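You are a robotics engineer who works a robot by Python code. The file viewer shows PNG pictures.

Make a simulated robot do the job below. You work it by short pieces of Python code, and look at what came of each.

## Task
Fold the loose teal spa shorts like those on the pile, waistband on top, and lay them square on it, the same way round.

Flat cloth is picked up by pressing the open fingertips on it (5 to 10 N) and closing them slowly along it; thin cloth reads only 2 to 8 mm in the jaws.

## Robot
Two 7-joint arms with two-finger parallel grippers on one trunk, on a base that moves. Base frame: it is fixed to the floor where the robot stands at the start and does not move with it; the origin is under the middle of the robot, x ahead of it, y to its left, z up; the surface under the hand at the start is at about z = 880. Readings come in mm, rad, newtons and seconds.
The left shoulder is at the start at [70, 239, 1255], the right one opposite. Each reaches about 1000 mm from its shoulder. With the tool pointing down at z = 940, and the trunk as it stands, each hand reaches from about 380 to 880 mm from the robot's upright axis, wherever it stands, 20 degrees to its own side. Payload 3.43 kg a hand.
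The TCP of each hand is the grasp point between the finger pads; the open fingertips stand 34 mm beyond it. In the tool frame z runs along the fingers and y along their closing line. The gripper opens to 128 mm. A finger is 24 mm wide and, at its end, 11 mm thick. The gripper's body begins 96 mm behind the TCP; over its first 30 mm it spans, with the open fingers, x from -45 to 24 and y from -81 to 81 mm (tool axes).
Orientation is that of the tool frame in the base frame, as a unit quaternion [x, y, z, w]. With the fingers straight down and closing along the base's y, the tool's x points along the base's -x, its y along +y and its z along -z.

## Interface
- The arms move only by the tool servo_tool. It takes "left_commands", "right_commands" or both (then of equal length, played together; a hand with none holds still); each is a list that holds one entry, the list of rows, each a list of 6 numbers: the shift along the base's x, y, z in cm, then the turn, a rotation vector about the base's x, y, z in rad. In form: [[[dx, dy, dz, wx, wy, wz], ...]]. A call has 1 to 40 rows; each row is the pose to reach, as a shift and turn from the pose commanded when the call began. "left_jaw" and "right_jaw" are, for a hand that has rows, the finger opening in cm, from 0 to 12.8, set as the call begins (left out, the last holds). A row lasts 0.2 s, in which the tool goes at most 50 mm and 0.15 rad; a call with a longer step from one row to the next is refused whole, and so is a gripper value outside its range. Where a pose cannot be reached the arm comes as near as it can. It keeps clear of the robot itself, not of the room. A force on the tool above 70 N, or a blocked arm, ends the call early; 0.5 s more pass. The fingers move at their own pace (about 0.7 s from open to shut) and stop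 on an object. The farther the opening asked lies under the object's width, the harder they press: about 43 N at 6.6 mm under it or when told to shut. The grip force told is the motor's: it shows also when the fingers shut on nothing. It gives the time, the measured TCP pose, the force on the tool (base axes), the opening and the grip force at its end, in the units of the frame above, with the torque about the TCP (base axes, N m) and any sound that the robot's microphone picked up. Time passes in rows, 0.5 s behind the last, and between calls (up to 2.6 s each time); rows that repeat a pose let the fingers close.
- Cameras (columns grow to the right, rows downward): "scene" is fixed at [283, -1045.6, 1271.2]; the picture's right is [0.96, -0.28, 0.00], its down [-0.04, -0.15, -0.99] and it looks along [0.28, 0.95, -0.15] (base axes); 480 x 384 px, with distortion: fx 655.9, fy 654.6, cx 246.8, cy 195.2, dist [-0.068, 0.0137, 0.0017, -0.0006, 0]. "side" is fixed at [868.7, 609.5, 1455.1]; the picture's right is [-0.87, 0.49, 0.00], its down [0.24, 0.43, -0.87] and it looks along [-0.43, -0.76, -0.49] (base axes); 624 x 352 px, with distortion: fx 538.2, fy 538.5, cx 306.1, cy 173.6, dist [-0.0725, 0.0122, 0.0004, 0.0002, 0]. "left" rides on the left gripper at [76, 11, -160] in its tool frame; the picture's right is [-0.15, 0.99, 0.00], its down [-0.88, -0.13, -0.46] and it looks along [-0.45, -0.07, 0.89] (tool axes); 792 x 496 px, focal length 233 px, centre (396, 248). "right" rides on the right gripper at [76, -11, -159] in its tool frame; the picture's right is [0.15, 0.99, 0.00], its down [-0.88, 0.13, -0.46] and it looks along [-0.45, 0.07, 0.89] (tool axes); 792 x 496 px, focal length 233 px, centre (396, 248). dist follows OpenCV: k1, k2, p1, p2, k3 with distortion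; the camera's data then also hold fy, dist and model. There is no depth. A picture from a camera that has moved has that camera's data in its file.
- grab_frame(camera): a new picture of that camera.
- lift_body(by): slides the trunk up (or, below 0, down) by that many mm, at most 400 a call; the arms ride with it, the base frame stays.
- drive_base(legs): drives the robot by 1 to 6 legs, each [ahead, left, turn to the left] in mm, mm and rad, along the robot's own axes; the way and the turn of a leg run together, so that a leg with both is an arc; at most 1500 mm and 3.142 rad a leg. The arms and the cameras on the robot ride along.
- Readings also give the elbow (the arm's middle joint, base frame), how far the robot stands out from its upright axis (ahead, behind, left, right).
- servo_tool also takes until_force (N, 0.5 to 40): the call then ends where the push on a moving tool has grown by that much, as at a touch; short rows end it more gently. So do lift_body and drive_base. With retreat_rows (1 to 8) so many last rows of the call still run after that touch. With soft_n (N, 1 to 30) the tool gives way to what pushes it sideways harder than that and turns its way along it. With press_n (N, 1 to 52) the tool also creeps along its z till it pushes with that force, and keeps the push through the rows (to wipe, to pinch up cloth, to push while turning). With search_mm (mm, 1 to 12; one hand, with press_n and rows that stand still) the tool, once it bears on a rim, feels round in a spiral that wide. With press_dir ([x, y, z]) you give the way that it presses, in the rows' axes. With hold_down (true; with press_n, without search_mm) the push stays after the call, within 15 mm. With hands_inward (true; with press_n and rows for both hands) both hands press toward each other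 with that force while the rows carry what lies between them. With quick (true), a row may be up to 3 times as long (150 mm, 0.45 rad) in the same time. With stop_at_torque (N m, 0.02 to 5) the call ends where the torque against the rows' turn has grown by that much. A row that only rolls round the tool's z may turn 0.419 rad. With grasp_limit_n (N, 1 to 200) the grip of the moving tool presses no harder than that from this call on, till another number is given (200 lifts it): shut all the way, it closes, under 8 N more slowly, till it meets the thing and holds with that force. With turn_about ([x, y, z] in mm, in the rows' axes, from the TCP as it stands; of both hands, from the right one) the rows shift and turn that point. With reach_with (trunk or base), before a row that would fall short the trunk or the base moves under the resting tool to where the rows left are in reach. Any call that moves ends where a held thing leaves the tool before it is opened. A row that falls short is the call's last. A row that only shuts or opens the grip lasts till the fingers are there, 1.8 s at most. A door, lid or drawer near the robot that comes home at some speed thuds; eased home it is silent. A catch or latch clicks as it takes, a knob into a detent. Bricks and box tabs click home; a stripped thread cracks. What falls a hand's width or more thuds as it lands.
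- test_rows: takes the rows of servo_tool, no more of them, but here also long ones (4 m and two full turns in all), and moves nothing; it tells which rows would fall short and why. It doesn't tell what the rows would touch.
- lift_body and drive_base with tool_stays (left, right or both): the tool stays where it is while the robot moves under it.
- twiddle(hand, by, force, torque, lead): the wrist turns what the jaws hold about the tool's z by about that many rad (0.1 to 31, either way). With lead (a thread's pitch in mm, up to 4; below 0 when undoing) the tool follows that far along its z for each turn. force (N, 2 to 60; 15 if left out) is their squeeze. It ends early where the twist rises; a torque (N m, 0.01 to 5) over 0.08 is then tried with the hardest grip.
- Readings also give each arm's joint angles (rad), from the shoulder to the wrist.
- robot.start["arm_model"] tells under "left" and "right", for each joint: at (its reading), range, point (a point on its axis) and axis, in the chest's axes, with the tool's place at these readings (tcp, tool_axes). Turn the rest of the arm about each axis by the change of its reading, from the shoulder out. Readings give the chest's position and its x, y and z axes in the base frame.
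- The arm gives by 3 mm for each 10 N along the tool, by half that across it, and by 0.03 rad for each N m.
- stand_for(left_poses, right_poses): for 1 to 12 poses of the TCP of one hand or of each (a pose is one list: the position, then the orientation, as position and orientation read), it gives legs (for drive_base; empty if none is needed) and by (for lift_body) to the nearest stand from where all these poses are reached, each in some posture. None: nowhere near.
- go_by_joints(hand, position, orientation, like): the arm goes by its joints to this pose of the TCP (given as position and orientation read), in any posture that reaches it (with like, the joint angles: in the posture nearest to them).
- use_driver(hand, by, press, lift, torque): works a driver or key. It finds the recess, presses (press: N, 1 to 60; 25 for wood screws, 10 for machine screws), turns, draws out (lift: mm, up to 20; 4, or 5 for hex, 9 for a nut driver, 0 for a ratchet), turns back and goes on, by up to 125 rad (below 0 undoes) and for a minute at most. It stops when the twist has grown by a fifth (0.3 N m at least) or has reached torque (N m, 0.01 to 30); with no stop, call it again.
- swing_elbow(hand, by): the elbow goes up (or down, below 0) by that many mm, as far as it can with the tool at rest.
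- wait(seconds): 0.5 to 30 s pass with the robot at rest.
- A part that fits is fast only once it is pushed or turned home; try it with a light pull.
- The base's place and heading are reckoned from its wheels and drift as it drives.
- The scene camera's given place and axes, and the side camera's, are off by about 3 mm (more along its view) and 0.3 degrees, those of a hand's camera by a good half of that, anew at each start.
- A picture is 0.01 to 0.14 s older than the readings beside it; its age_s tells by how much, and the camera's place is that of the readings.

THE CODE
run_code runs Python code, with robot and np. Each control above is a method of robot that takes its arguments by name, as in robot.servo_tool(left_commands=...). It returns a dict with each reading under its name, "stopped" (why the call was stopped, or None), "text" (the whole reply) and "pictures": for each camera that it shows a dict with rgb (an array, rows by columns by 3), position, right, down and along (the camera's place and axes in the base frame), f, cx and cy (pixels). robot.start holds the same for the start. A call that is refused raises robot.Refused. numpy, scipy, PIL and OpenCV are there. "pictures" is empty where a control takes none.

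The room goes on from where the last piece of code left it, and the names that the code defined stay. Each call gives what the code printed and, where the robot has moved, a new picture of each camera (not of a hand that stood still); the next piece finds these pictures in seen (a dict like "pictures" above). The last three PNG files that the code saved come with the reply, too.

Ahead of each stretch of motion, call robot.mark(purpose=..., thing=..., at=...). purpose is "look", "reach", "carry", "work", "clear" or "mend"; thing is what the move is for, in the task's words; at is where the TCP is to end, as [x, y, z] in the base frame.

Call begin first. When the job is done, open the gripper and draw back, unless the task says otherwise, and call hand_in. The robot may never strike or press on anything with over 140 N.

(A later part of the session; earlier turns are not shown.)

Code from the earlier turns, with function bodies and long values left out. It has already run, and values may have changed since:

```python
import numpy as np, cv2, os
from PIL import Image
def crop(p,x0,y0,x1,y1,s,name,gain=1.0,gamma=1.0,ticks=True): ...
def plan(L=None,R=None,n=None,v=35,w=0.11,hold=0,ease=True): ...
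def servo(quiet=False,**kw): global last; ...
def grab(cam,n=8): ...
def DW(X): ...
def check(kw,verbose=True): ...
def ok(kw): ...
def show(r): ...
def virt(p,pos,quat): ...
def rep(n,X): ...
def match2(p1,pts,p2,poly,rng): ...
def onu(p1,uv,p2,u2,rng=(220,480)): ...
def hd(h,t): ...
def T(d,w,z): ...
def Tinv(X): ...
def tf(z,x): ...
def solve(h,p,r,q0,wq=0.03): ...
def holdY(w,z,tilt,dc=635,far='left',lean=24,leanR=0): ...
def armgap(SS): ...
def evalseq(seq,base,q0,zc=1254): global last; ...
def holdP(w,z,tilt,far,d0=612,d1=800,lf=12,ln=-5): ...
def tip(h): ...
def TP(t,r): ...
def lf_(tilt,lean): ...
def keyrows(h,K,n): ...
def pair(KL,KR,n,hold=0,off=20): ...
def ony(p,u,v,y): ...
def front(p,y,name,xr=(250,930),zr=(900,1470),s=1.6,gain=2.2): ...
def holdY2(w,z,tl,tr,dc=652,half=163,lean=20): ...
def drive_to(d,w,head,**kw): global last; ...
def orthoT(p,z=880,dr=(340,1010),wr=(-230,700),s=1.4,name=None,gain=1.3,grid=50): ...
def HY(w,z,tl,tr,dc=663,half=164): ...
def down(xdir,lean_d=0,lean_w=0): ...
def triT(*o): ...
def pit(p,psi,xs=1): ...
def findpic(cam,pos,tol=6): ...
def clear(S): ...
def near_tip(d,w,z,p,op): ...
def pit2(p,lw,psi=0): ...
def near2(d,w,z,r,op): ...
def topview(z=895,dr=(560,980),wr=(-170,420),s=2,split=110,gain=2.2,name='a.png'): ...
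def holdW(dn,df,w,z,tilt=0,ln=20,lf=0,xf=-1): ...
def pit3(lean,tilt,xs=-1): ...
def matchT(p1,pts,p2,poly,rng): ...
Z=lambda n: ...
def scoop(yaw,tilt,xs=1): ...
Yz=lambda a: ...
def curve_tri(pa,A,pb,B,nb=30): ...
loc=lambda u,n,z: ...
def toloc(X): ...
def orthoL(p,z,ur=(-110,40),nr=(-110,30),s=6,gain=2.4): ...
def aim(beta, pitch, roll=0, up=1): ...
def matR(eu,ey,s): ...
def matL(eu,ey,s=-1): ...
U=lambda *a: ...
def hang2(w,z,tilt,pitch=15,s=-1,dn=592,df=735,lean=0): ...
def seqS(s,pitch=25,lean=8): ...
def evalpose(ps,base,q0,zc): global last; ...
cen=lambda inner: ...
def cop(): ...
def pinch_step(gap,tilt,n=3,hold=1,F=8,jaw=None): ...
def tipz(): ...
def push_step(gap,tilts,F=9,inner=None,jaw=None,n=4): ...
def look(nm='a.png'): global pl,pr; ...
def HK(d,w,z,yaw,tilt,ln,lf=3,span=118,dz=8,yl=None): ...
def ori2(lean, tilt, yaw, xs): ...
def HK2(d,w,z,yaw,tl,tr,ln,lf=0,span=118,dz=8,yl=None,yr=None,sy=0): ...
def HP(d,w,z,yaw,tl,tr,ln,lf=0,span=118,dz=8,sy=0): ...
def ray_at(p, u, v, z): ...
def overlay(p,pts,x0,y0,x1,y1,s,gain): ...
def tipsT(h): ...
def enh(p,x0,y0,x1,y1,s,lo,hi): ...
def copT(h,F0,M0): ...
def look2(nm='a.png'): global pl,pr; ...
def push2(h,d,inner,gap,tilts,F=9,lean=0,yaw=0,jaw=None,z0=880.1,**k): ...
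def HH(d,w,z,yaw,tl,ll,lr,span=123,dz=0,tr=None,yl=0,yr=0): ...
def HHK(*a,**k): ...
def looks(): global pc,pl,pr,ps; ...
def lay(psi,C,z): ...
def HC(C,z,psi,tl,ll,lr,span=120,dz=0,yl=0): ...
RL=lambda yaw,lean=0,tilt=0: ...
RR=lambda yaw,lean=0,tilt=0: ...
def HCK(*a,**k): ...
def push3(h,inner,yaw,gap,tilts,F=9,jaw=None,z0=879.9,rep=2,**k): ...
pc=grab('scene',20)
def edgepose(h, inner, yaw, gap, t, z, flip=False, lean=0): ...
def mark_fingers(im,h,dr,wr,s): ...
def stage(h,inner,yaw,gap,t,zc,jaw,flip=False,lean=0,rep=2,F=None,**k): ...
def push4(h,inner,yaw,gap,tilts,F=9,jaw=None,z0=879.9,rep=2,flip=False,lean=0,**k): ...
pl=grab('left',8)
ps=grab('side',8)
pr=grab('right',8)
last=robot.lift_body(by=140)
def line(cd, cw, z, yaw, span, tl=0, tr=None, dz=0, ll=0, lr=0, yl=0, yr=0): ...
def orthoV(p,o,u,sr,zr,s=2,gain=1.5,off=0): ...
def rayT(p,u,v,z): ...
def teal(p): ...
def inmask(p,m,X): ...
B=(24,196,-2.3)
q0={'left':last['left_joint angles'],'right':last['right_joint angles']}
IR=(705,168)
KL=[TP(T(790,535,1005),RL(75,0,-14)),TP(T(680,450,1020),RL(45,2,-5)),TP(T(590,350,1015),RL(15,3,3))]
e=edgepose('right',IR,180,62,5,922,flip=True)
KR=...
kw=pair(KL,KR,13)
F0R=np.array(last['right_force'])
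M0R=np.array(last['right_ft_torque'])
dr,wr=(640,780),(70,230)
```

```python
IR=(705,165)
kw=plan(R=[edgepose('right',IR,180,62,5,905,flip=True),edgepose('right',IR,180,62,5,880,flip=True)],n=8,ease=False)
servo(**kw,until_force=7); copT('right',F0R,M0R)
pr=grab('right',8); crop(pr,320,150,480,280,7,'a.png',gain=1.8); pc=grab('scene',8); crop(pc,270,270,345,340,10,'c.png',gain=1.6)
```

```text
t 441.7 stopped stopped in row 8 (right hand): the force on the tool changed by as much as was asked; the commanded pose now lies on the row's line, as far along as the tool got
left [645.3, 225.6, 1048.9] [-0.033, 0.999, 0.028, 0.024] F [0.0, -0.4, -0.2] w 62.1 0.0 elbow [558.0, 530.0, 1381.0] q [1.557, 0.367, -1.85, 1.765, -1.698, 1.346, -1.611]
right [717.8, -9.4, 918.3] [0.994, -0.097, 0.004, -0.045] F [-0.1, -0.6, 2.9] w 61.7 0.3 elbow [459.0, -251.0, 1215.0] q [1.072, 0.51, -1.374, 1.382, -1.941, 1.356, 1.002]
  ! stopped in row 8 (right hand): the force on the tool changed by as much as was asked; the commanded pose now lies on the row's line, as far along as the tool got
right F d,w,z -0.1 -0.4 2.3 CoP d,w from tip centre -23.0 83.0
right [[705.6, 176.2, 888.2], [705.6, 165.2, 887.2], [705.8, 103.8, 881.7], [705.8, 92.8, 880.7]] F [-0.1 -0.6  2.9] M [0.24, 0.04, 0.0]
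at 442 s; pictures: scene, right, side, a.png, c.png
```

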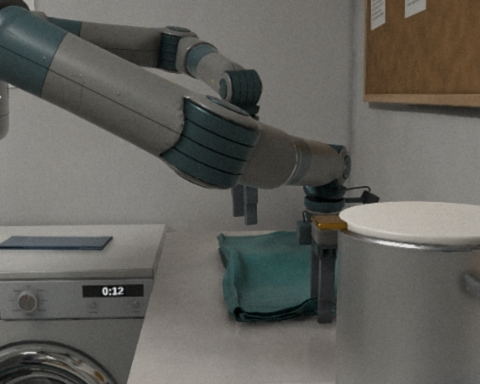

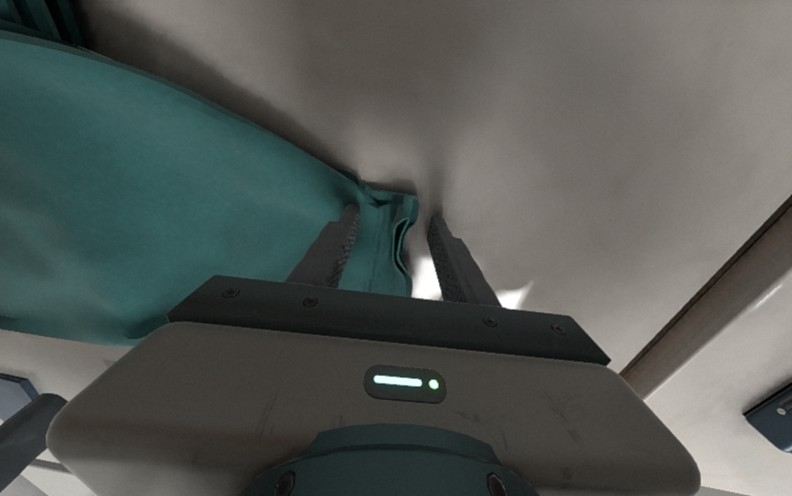

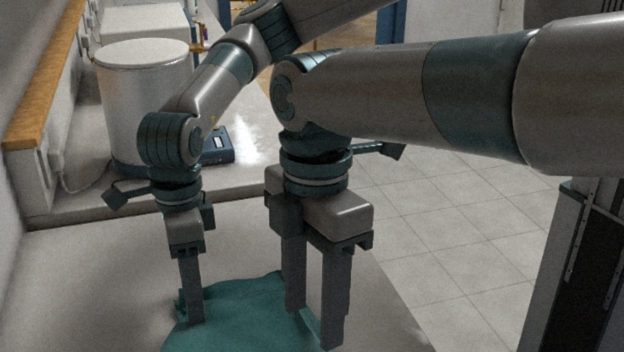

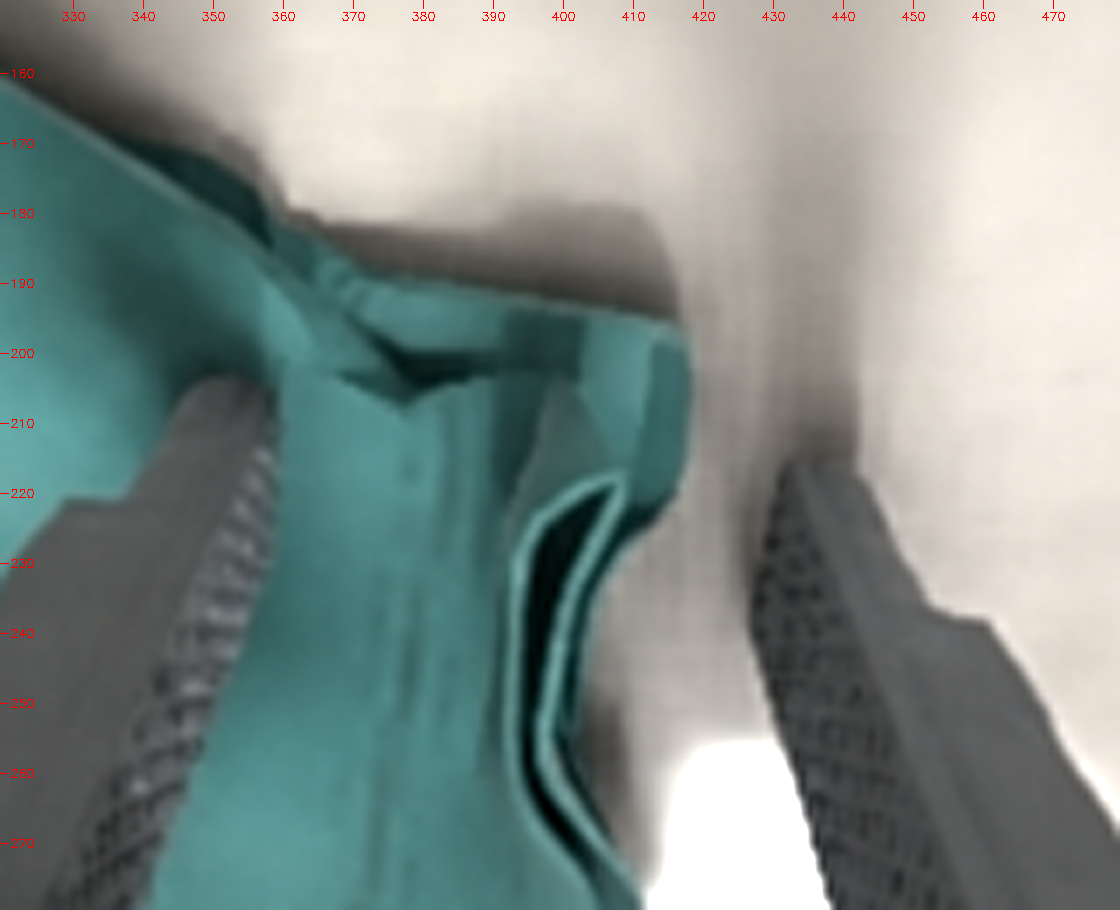

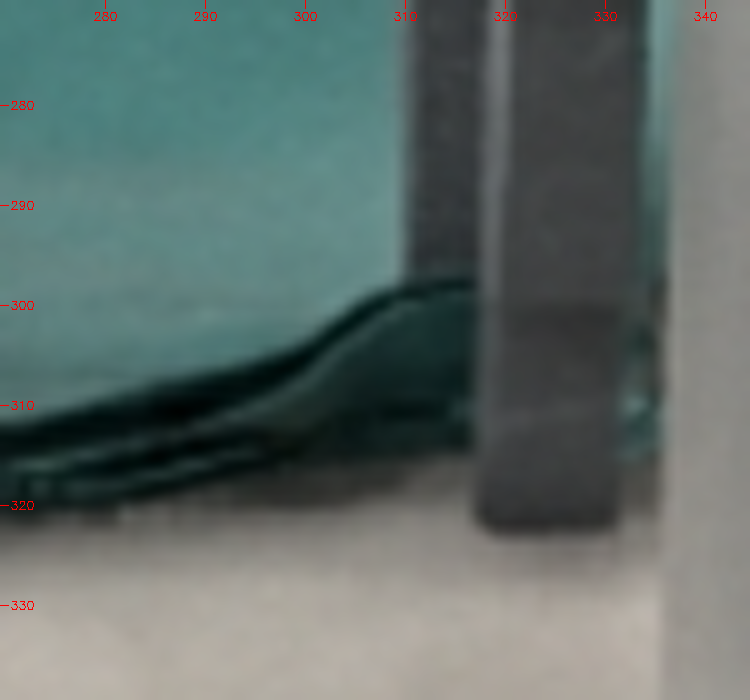

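```python
robot.mark(purpose='work',thing='spa shorts, gather the side corners of the waistband',at=T(705,153,917).tolist())
push4('right',IR,180,45,[7],flip=True)
push4('right',IR,180,28,[9.5],flip=True)
pr=grab('right',8); crop(pr,320,150,480,280,7,'a.png',gain=1.8)
push4('right',IR,180,9,[12.5,12.5],F=8,jaw=0,flip=True)
pr=grab('right',8); crop(pr,320,150,480,280,7,'b.png',gain=1.8); pc=grab('scene',8); crop(pc,210,270,345,340,8,'c.png',gain=1.6)
```

```text
442.4 None 44.7 0.1
right F d,w,z -0.3 -1.0 3.8 CoP d,w from tip centre -5.0 -10.0
right [[704.6, 174.4, 888.0], [704.5, 163.5, 886.7], [704.2, 119.1, 881.4], [704.1, 108.2, 880.1]] F [-0.4 -1.1  4.4] M [0.0, 0.06, -0.01]
443.5 None 27.4 2.5
right F d,w,z 0.2 -4.4 6.2 CoP d,w from tip centre -15.0 7.0
right [[705.3, 175.1, 888.2], [705.3, 164.2, 886.4], [705.3, 137.2, 881.9], [705.3, 126.3, 880.1]] F [-0.6 -4.5  6.8] M [0.0, 0.12, -0.03]
444.7 None 6.0 30.7
right F d,w,z 0.4 -2.5 7.6 CoP d,w from tip centre -14.0 16.0
right [[705.6, 175.3, 888.9], [705.6, 164.6, 886.4], [705.6, 158.7, 885.1], [705.6, 148.0, 882.6]] F [ 0.  -2.7  8.2] M [0.16, 0.09, 0.01]
at 445 s; pictures: scene, right, side, a.png, b.png, c.png
```

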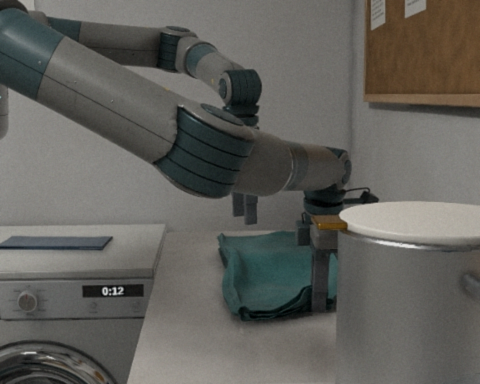

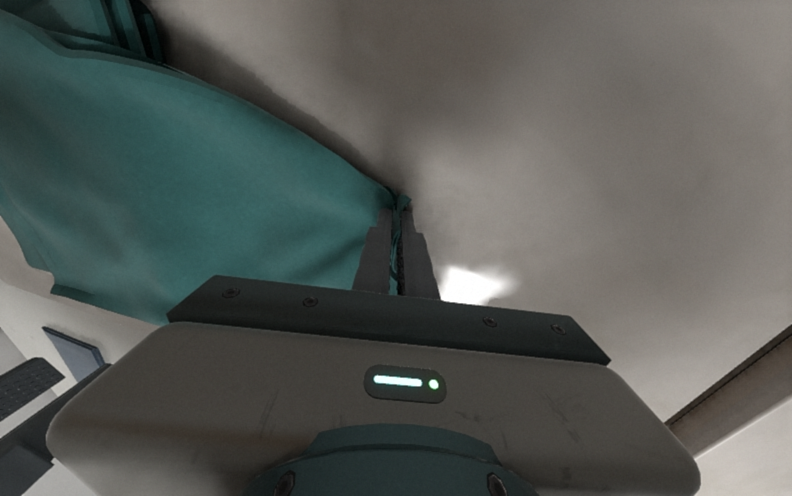

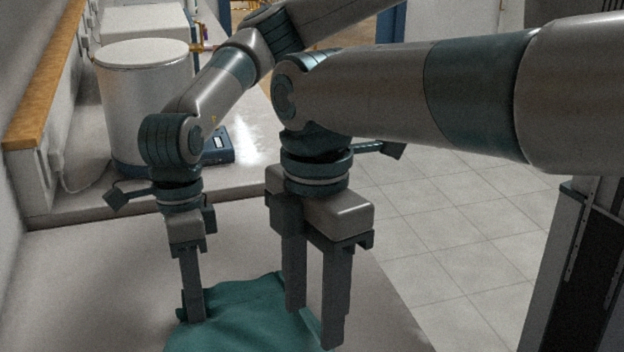

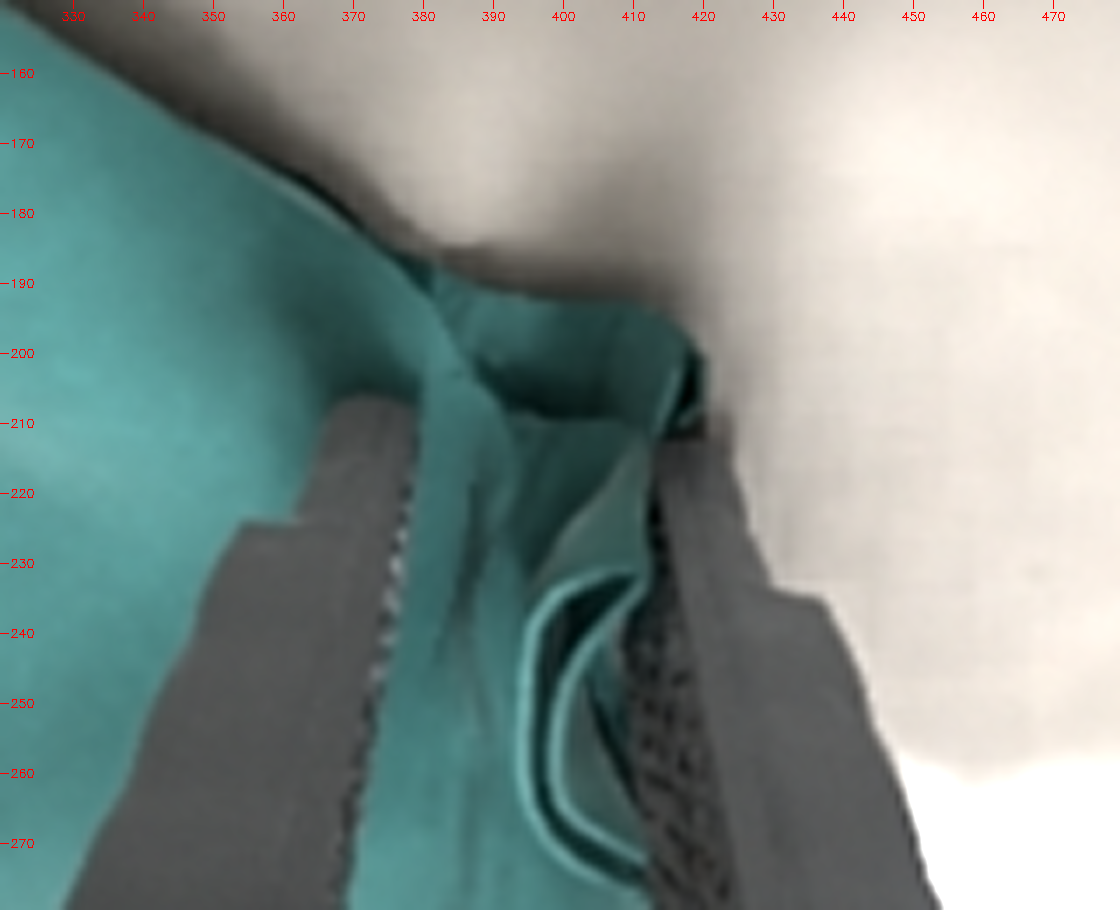

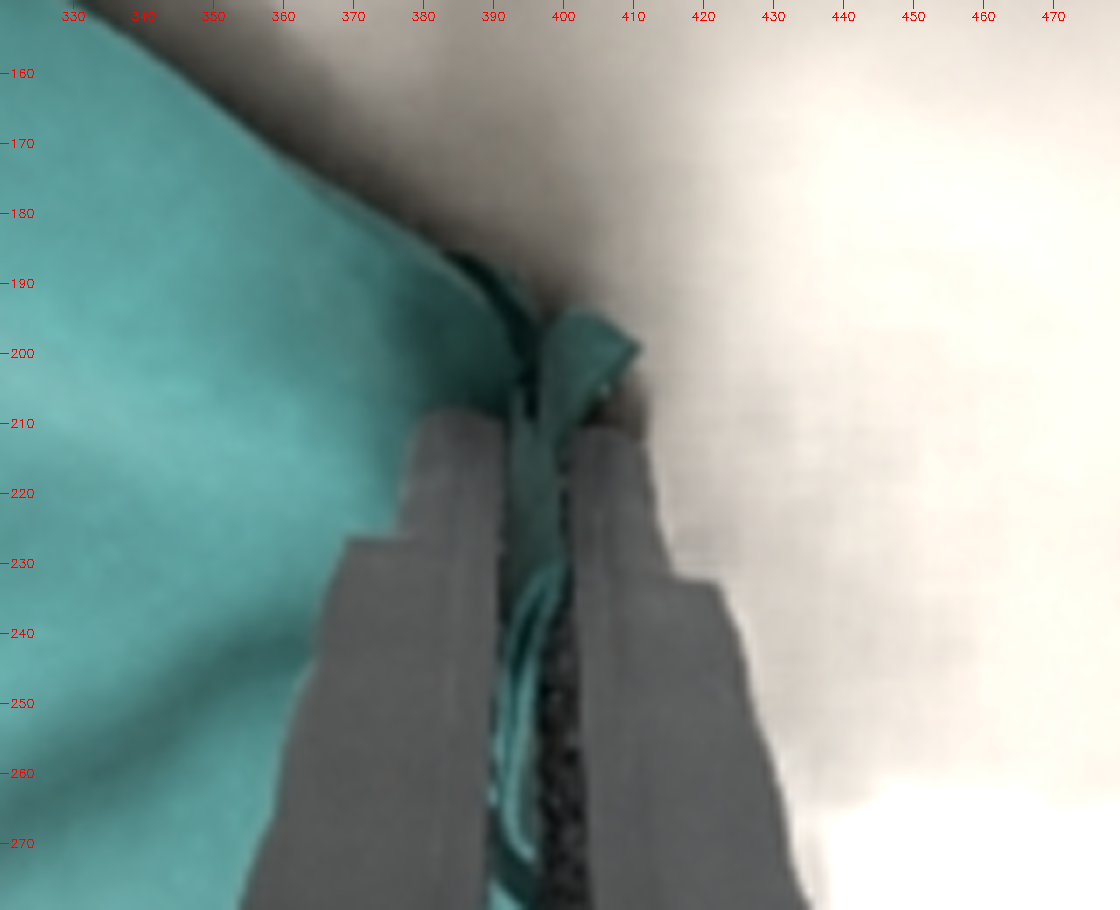

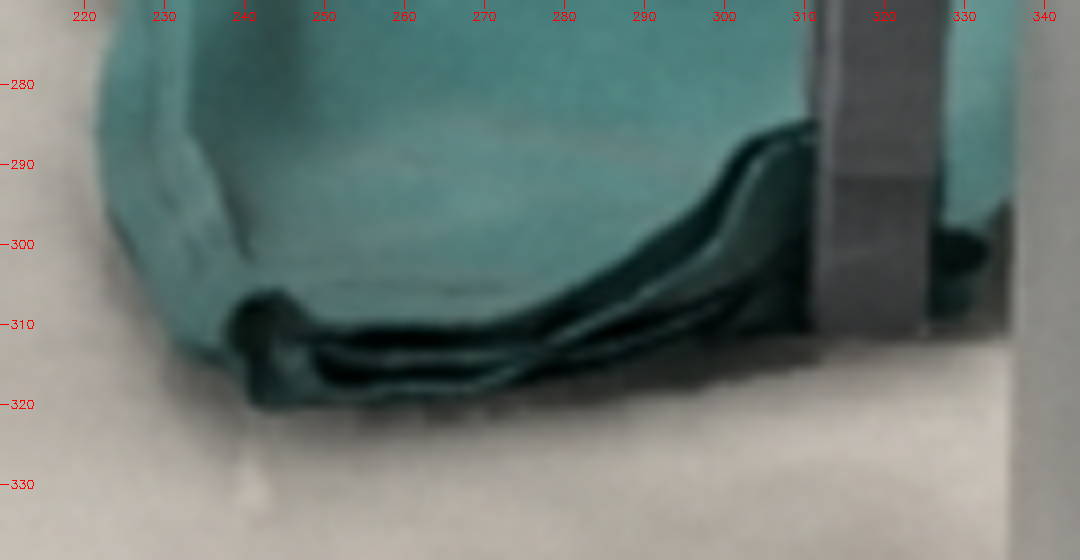

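```python
robot.mark(purpose='reach',thing='spa shorts, fold end of the waistband',at=T(578,130,955).tolist())
KL=[TP(T(572,270,1000),RL(8,4,4)),TP(T(574,180,965),RL(2,4,5)),TP(T(579,134,925),RL(0,3,5))]
KR=[TP(T(706,161,889),RR(0,-6,12)),TP(T(707,159,890),RR(0,-11,11)),TP(T(708,157,890),RR(0,-12,10))]
kw=pair(KL,KR,10)
print(ok(kw))
```

```text
grip distance [248. 218. 179. 152. 142.]
max step 3.74 0.041 total turn 0.27
max step 0.17 0.035 total turn 0.22
rows 10 arm-arm 22 at 9 ik err {'left': np.float64(0.0), 'right': np.float64(0.0)} {'left': [1.38, -0.14, -1.9, 1.36, -1.76, 1.32, -1.73], 'right': [1.09, 0.39, -1.32, 1.07, -1.71, 1.44, 0.75]}
every row is in reach
True
at 445 s; pictures: scene, side
```

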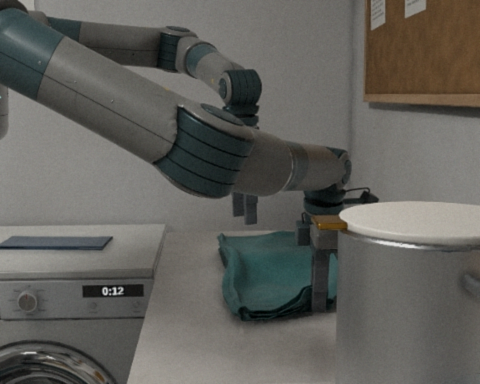

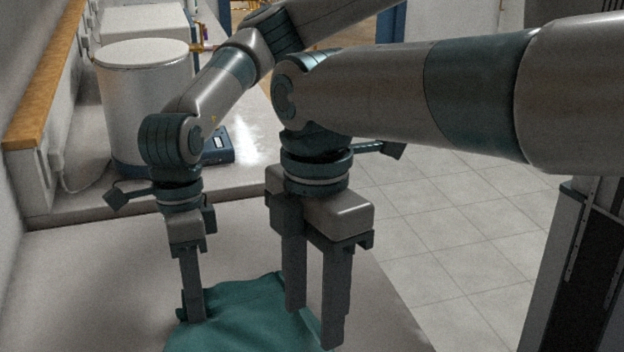

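```python
kw2=pair(KL+[TP(T(582,134,884),RL(0,2,5)),TP(T(582,158,883),RL(0,2,12.5))],KR+KR[-1:]*2,16)
print(ok(kw2))
for q in ([1.09,0.39,-1.32,1.07,-1.71,1.44,0.75],[1.4,0.4,-1.8,1.1,-1.4,1.3,1.2]):
    e,cl,ga,gh,Q=evalpose({'left':(T(582,158,883),RL(0,2,12.5)),'right':(T(708,157,890),RR(0,-12,10))},(24,196,-2.3),{'left':[1.38,-0.14,-1.9,1.36,-1.76,1.32,-1.73],'right':q},1395); print(e,cl,ga,gh,Q['right'].round(2))
```

```text
grip distance [248. 221. 185. 154. 140. 133. 130. 129.]
max step 3.68 0.039 total turn 0.31
max step 0.16 0.033 total turn 0.22
rows 16 arm-arm 10 at 14 ik err {'left': np.float64(0.0), 'right': np.float64(0.0)} {'left': [1.33, -0.2, -1.98, 1.22, -1.77, 1.36, -1.79], 'right': [1.09, 0.39, -1.32, 1.07, -1.71, 1.44, 0.75]}
every row is in reach
True
0.0015034538760349558 99.90012252946406 9.646294514245739 55.849273141658216 [ 1.09  0.39 -1.32  1.06 -1.71  1.44  0.75]
0.003059649117710201 99.90012252946406 25.243628963769567 55.84636910015237 [ 1.28  0.4  -1.75  1.06 -1.38  1.22  0.74]
at 445 s; pictures: scene, side
```

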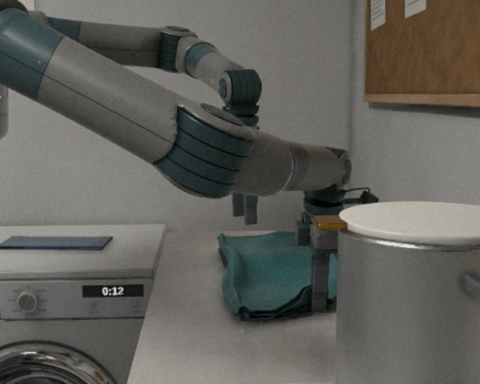

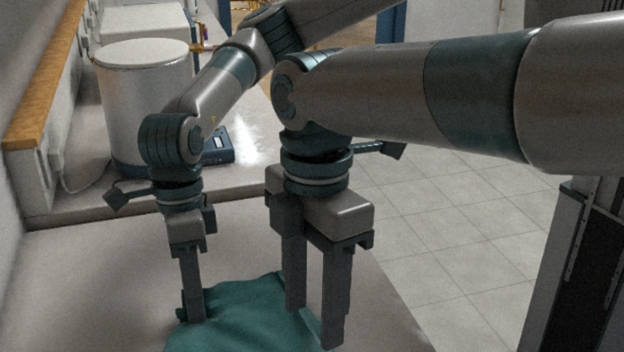

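```python
KR=[TP(T(706,161,890),RR(0,-6,15)),TP(T(707,159,891),RR(0,-11,18)),TP(T(708,157,892),RR(0,-12,19))]
kw=pair(KL,KR,10)
if ok(kw): servo(**kw)
F0L=np.array(last['left_force']);M0L=np.array(last['left_ft_torque'])
looks(); tipsT('left')
dr,wr=(510,680),(70,230); Image.fromarray(mark_fingers(orthoT(pl,z=888,dr=dr,wr=wr,s=6,gain=2.0,grid=20),'left',dr,wr,6)).save('a.png'); crop(pc,210,270,345,340,8,'c.png',gain=1.6)
```

```text
grip distance [248. 218. 180. 152. 141.]
max step 3.74 0.041 total turn 0.27
max step 0.21 0.037 total turn 0.24
rows 10 arm-arm 46 at 9 ik err {'left': np.float64(0.0), 'right': np.float64(0.0)} {'left': [1.38, -0.14, -1.9, 1.36, -1.76, 1.32, -1.73], 'right': [1.05, 0.45, -1.25, 1.09, -1.63, 1.37, 0.65]}
every row is in reach
t 447.4 stopped None
left [591.5, 15.2, 958.1] [0.098, 0.994, 0.042, 0.03] F [0.4, 0.0, 0.4] w 62.1 0.1 elbow [549.0, 317.0, 1307.0] q [1.384, -0.136, -1.894, 1.377, -1.775, 1.326, -1.712]
right [729.1, 3.7, 920.3] [0.978, -0.079, -0.084, -0.173] F [0.7, 1.7, 2.6] w 5.4 29.9 elbow [463.0, -234.0, 1204.0] q [1.042, 0.463, -1.25, 1.127, -1.641, 1.361, 0.672]
left [[578.9, 92.0, 920.5], [578.9, 102.9, 921.5], [578.7, 164.8, 927.1], [578.7, 175.7, 928.0]] F [0.4 0.  0.4] M [-0.03, 0.06, 0.01]
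at 447 s; pictures: scene, right, left, side, a.png, c.png
```

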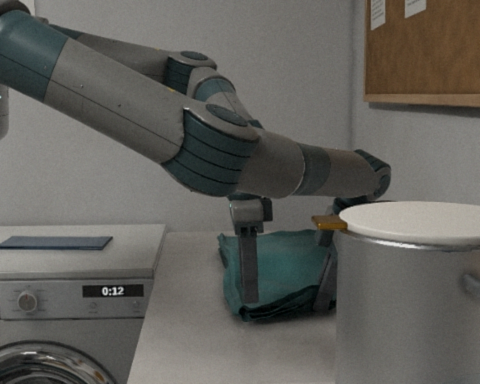

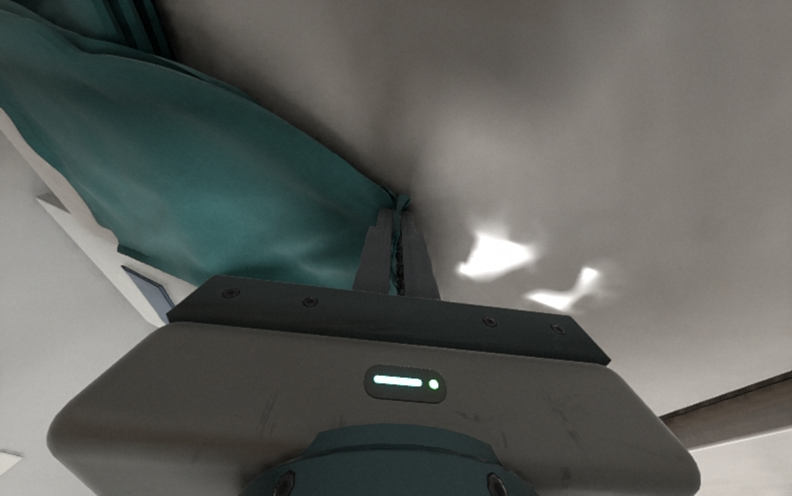

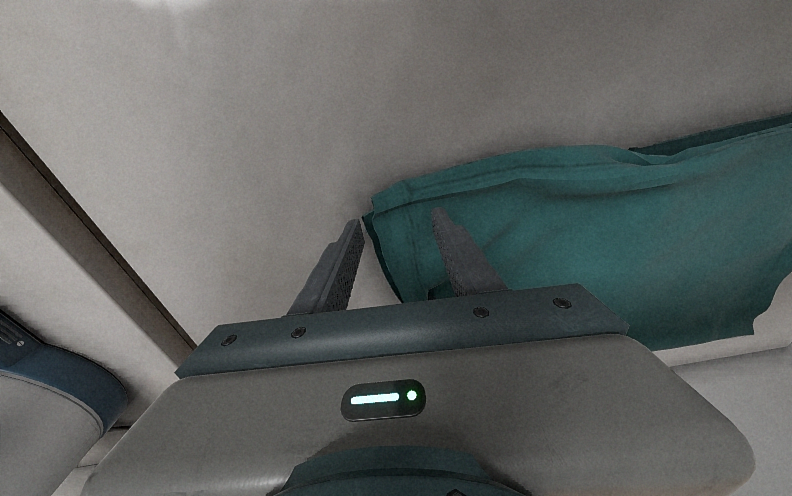

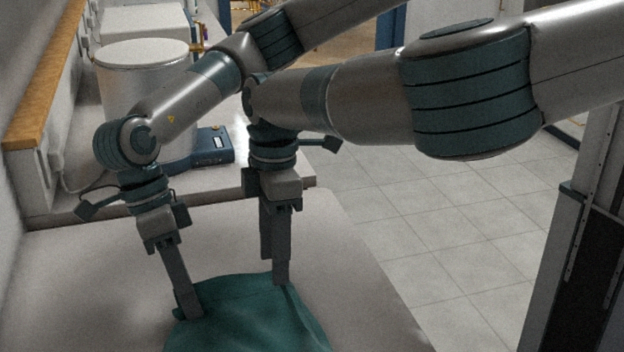

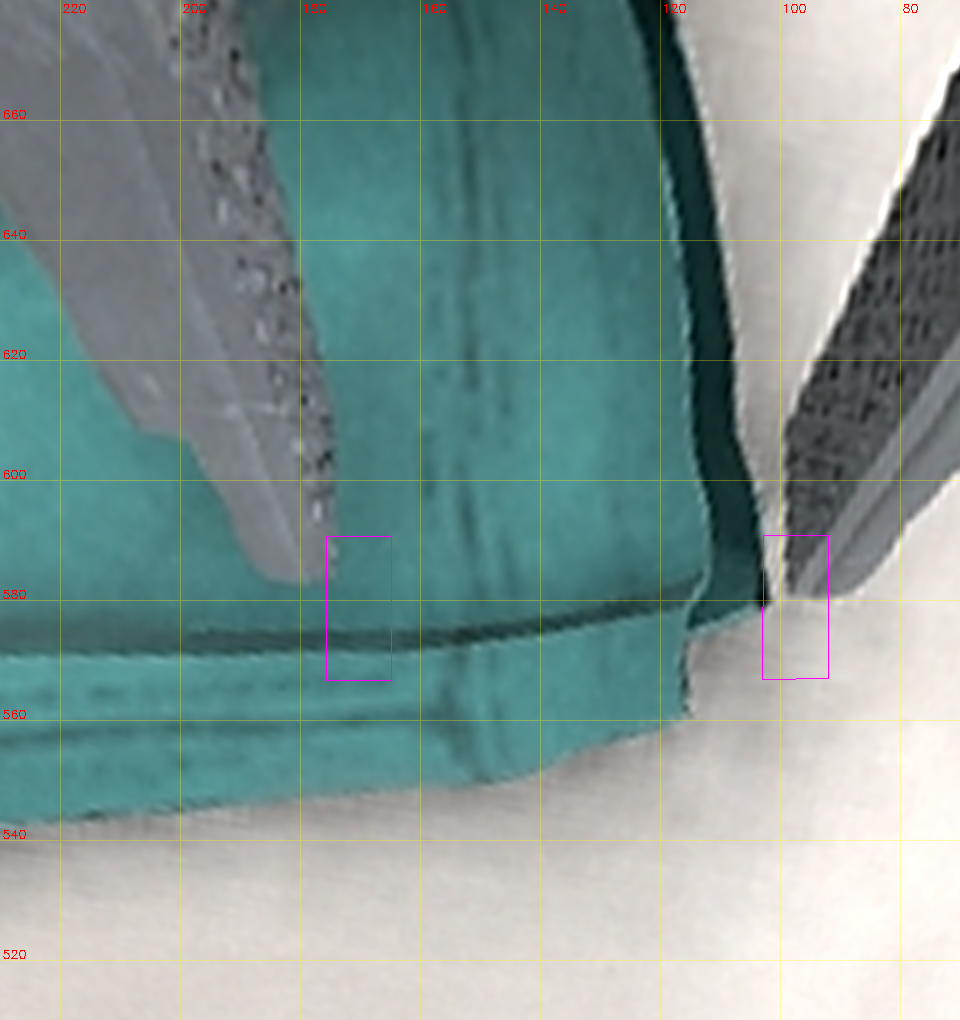

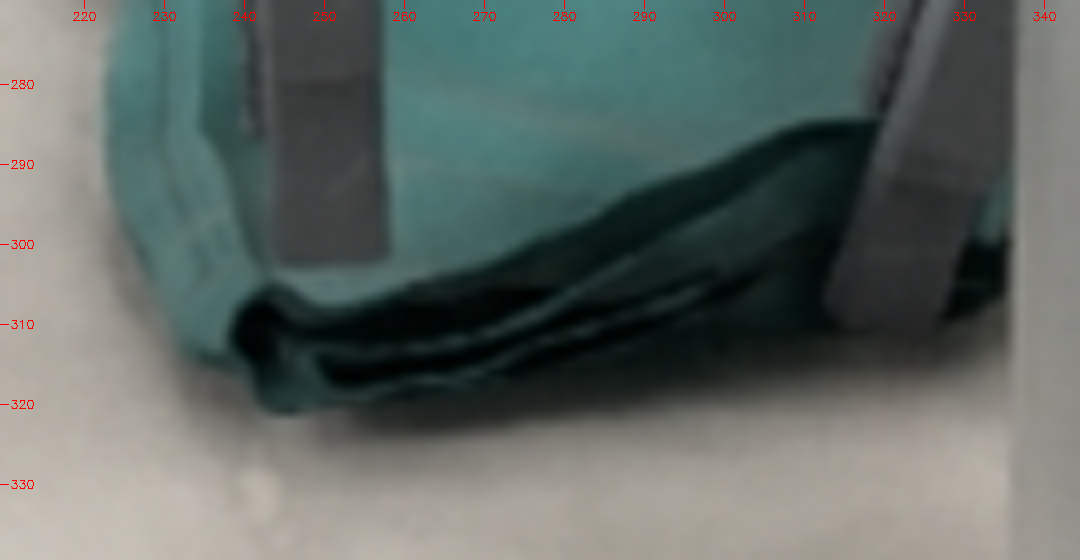

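```python
IL=(589,158)
kw=plan(L=[edgepose('left',IL,180,62,5,908,flip=True,lean=-2),edgepose('left',IL,180,62,5,880,flip=True,lean=-1.5)],n=8,ease=False)
if ok(kw):
    servo(**kw,until_force=7); copT('left',F0L,M0L)
pl=grab('left',8); crop(pl,320,150,480,280,7,'a.png',gain=2.0)
```

```text
rows 8 arm-arm 24 at 7 ik err {'left': np.float64(0.0), 'right': 0} {'left': [1.3, -0.18, -1.92, 1.2, -1.77, 1.28, -1.83], 'right': [1.04, 0.46, -1.25, 1.13, -1.64, 1.36, 0.67]}
every row is in reach
t 450.2 stopped stopped in row 8 (left hand): the force on the tool changed by as much as was asked; the commanded pose now lies on the row's line, as far along as the tool got
left [601.4, 5.9, 917.8] [0.102, 0.994, 0.041, 0.019] F [0.0, -0.1, 1.3] w 62.1 0.1 elbow [537.0, 300.0, 1279.0] q [1.314, -0.178, -1.916, 1.229, -1.778, 1.285, -1.808]
right [729.2, 3.3, 920.7] [0.978, -0.08, -0.085, -0.173] F [0.7, 2.2, 2.7] w 5.4 29.5 elbow [463.0, -234.0, 1204.0] q [1.042, 0.463, -1.248, 1.126, -1.639, 1.361, 0.672]
  ! stopped in row 8 (left hand): the force on the tool changed by as much as was asked; the commanded pose now lies on the row's line, as far along as the tool got
left F d,w,z -0.4 -0.2 0.9 CoP d,w from tip centre 91.0 65.0
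left [[589.4, 84.6, 880.4], [589.4, 95.6, 881.3], [589.8, 157.5, 886.6], [589.9, 168.4, 887.5]] F [ 0.  -0.1  1.3] M [0.01, -0.02, -0.02]
at 450 s; pictures: scene, left, side, a.png
```

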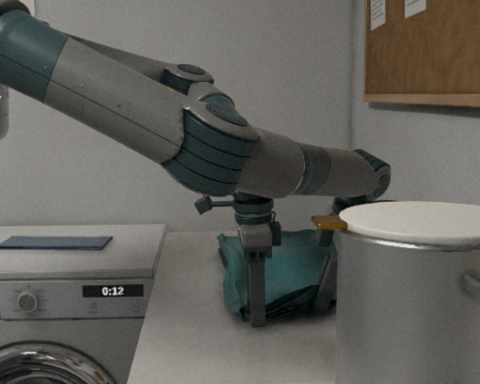

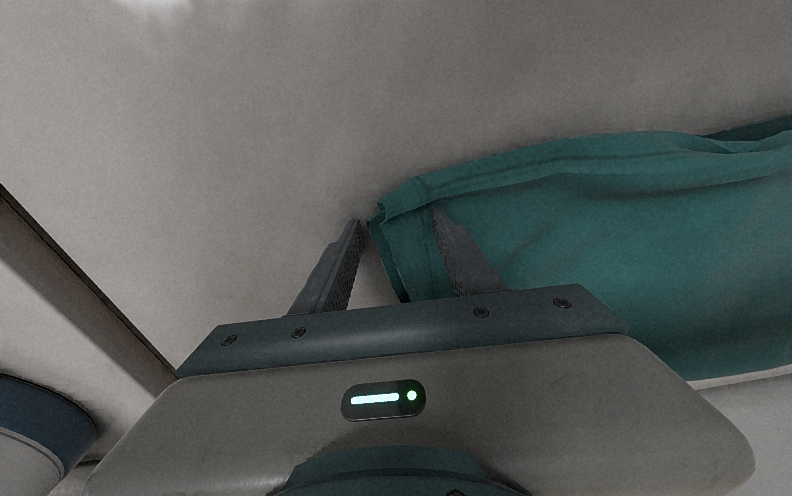

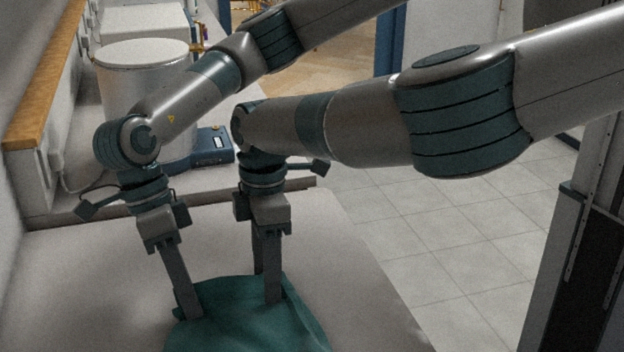

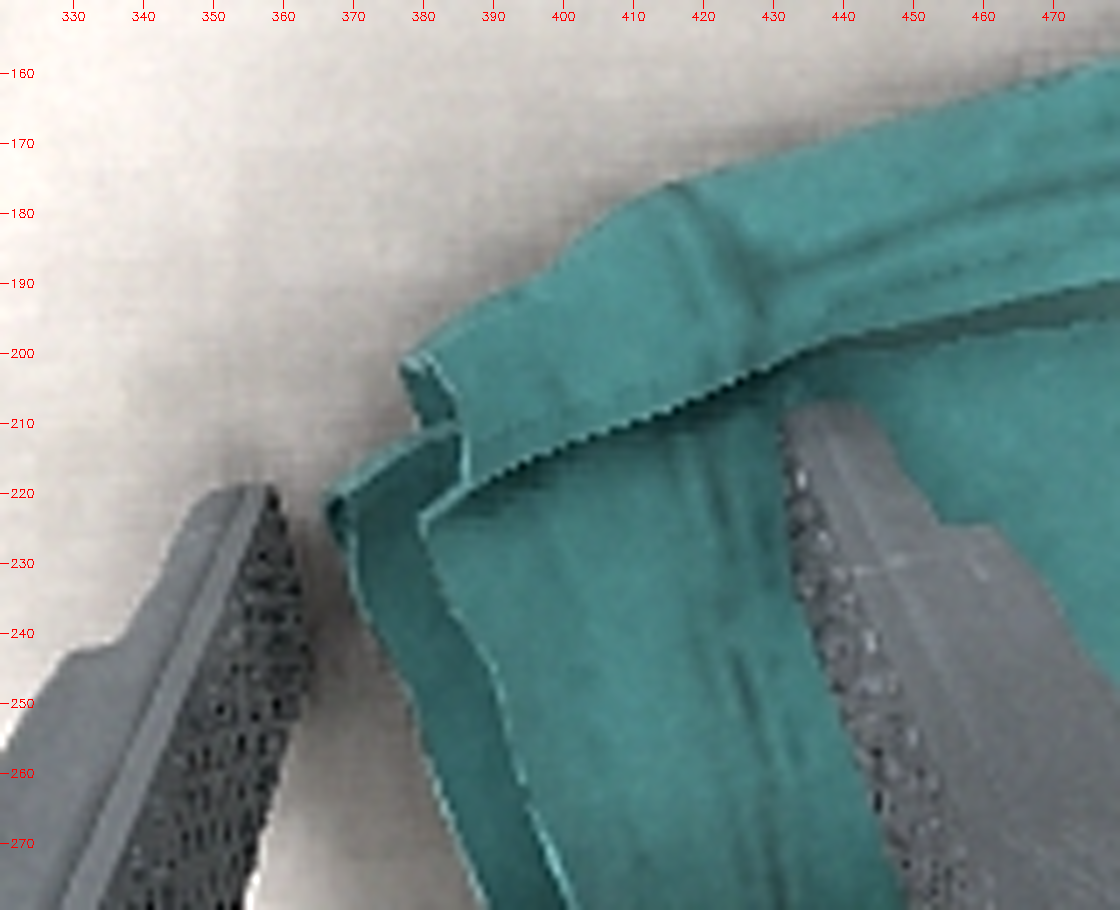

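```python
robot.mark(purpose='work',thing='spa shorts, gather the fold end of the waistband',at=T(589,146,917).tolist())
push4('left',IL,180,46,[6.3],flip=True,lean=-1.5)
push4('left',IL,180,31,[8.3],flip=True,lean=-1.5)
pl=grab('left',8); crop(pl,320,150,480,280,7,'a.png',gain=2.0)
push4('left',IL,180,19,[11.3],flip=True,lean=-1.5)
push4('left',IL,180,9,[12.5,12.5],F=8,jaw=0,flip=True,lean=-1.5)
pl=grab('left',8); crop(pl,320,150,480,280,7,'b.png',gain=2.0); pc=grab('scene',8); crop(pc,210,270,345,340,8,'c.png',gain=1.6)
print(Tinv(tip('left')),Tinv(tip('right')))
```

```text
451.0 None 46.1 0.4
left F d,w,z -0.2 -2.9 2.9 CoP d,w from tip centre 5.0 66.0
left [[588.8, 100.2, 880.2], [588.8, 111.2, 881.4], [588.7, 157.0, 886.2], [588.7, 168.0, 887.4]] F [-0.4 -2.8  3.3] M [0.07, 0.03, 0.0]
452.0 None 29.2 2.6
left F d,w,z -1.0 -5.2 6.5 CoP d,w from tip centre 16.0 1.0
left [[589.0, 116.4, 880.3], [588.9, 127.3, 881.9], [588.9, 156.2, 886.1], [588.9, 167.0, 887.7]] F [-1.6 -4.9  6.9] M [-0.18, 0.01, 0.01]
453.0 None 17.7 4.3
left F d,w,z 0.7 -4.1 6.1 CoP d,w from tip centre 6.0 18.0
left [[589.3, 129.7, 880.3], [589.3, 140.4, 882.4], [589.3, 157.8, 885.9], [589.3, 168.6, 888.1]] F [ 0.3 -4.2  6.5] M [-0.03, -0.01, 0.04]
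454.0 None 8.7 32.2
left F d,w,z 0.9 -2.1 7.2 CoP d,w from tip centre -10.0 10.0
left [[589.9, 139.8, 881.8], [589.9, 150.5, 884.2], [589.9, 159.0, 886.1], [589.9, 169.8, 888.6]] F [ 0.9 -2.2  7.6] M [0.03, 0.08, 0.03]
[589.86564811 154.78982609 885.17154403] [706.89542743 157.46730387 889.39270653]
at 454 s; pictures: scene, left, side, a.png, b.png, c.png
```

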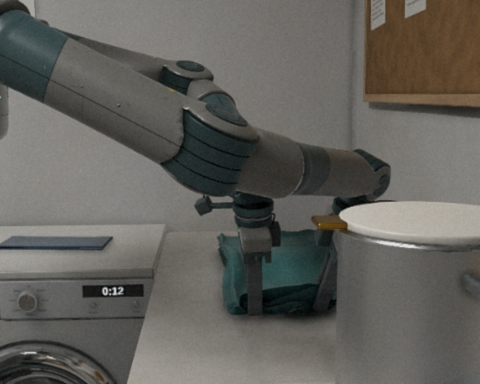

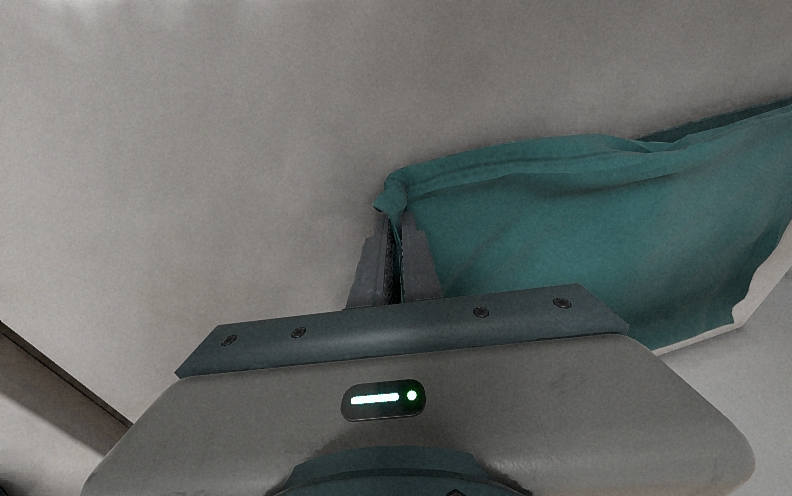

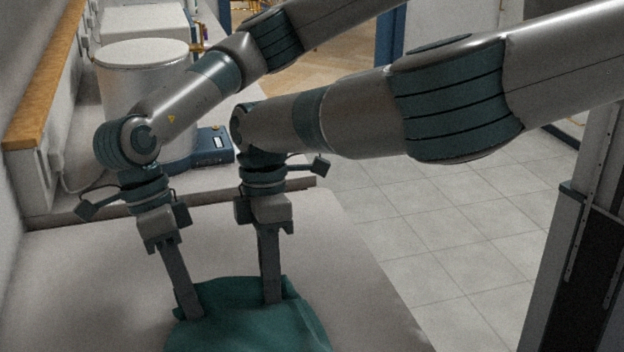

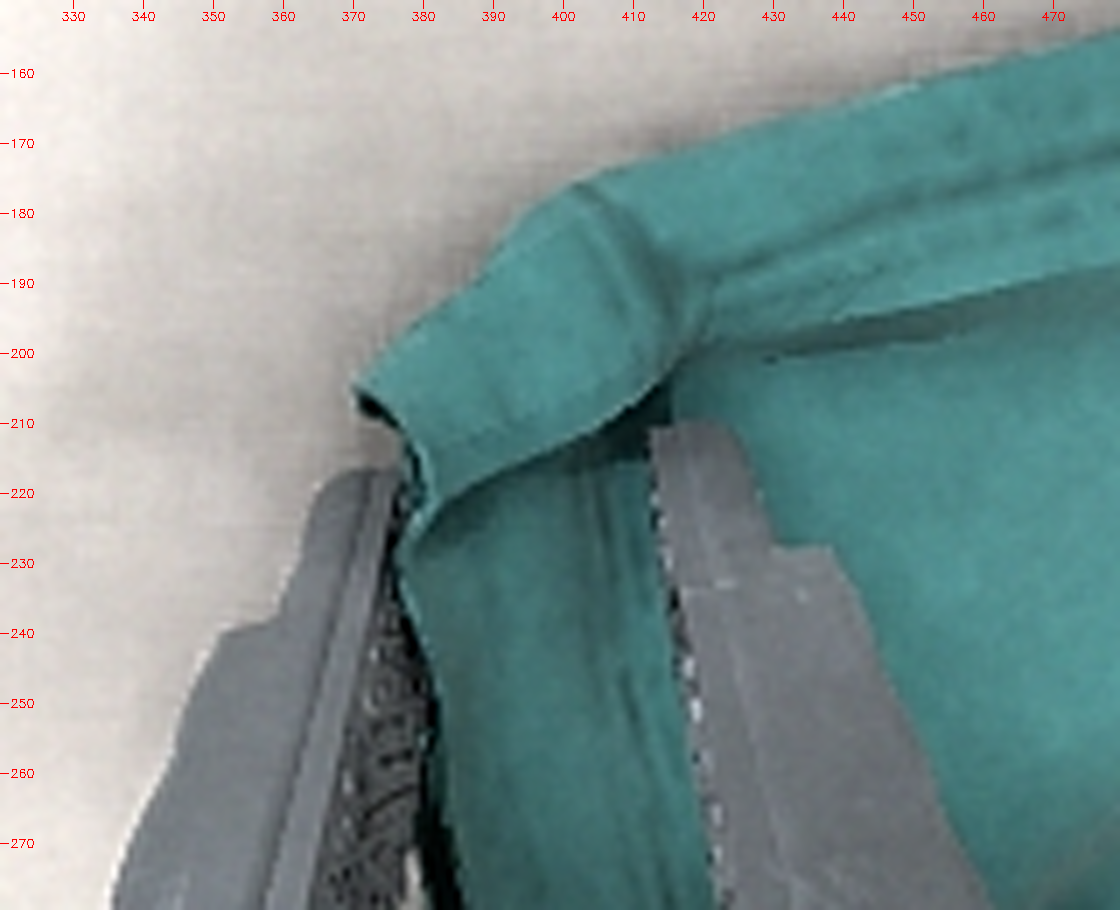

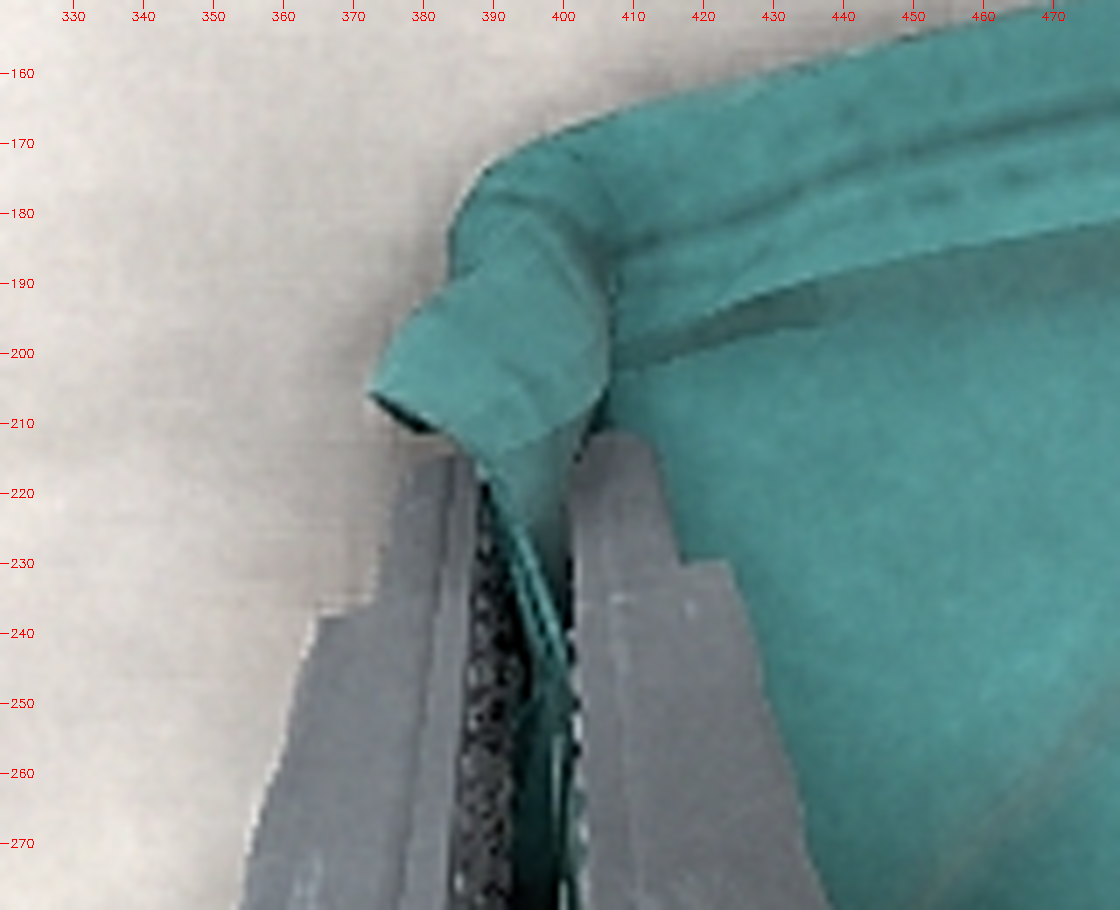

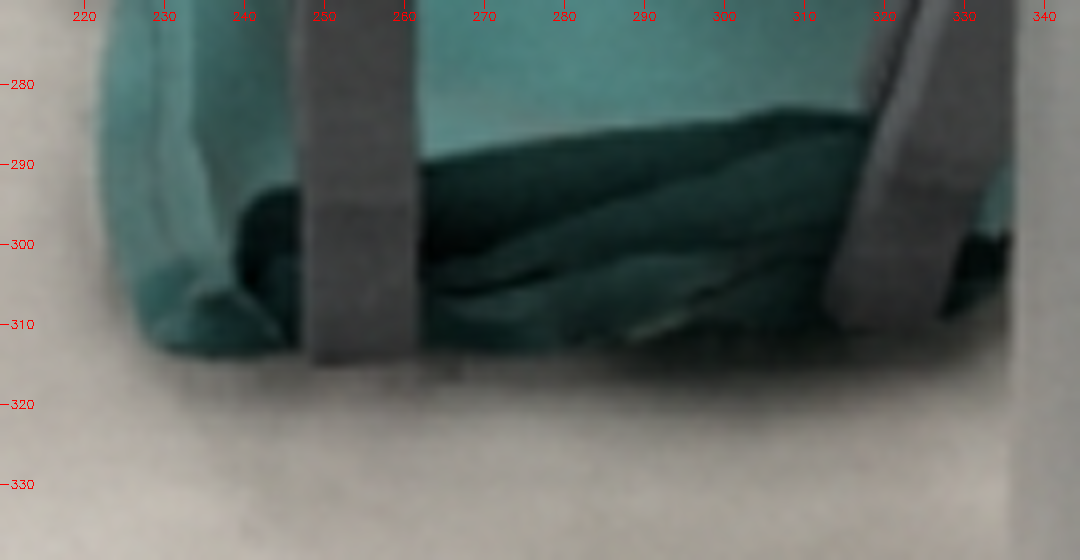

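```python
robot.mark(purpose='work',thing='spa shorts, fold the waist part over the legs',at=T(584,343,1153).tolist())
W=[(163,935,12,16,3,-11),(203,1020,10,12,6,-9),(268,1087,6,7,8,-7),(345,1120,3,3,10,-5)]
KL=[TP(T(589,w,z),RL(0,ll,tl)) for w,z,tl,tr,ll,lr in W]; KR=[TP(T(707.5,w+4,z+1),RR(0,lr,tr)) for w,z,tl,tr,ll,lr in W]
kw=pair(KL,KR,13)
if ok(kw): servo(**kw)
looks()
crop(pc,200,150,345,340,5,'c.png',gain=1.5); Image.fromarray(np.clip(pr['rgb']*1.7,0,255).astype(np.uint8)).resize((1188,744),Image.BICUBIC).save('a.png'); Image.fromarray(np.clip(pl['rgb']*1.9,0,255).astype(np.uint8)).resize((1188,744),Image.BICUBIC).save('b.png')
```

```text
grip distance [120. 121. 122. 122. 122. 122. 122.]
max step 3.8 0.028 total turn 0.22
max step 3.85 0.034 total turn 0.3
rows 13 arm-arm 21 at 0 ik err {'left': np.float64(0.0), 'right': np.float64(0.0)} {'left': [1.7, 0.42, -1.77, 1.92, -1.69, 1.4, -1.78], 'right': [1.45, 0.03, -1.33, 1.0, -1.7, 1.7, 1.11]}
every row is in reach
t 457.3 stopped None
left [639.1, 223.8, 1149.9] [0.101, 0.991, 0.016, 0.086] F [0.3, -0.3, -1.0] w 8.3 30.6 elbow [549.0, 552.0, 1440.0] q [1.696, 0.421, -1.759, 1.939, -1.695, 1.414, -1.772]
right [765.4, 201.8, 1154.1] [0.994, -0.097, -0.039, -0.032] F [0.3, -0.4, -0.3] w 5.3 28.2 elbow [549.0, -63.0, 1353.0] q [1.454, 0.051, -1.335, 1.051, -1.693, 1.693, 1.136]
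at 458 s; pictures: scene, right, left, side, c.png, a.png, b.png
```

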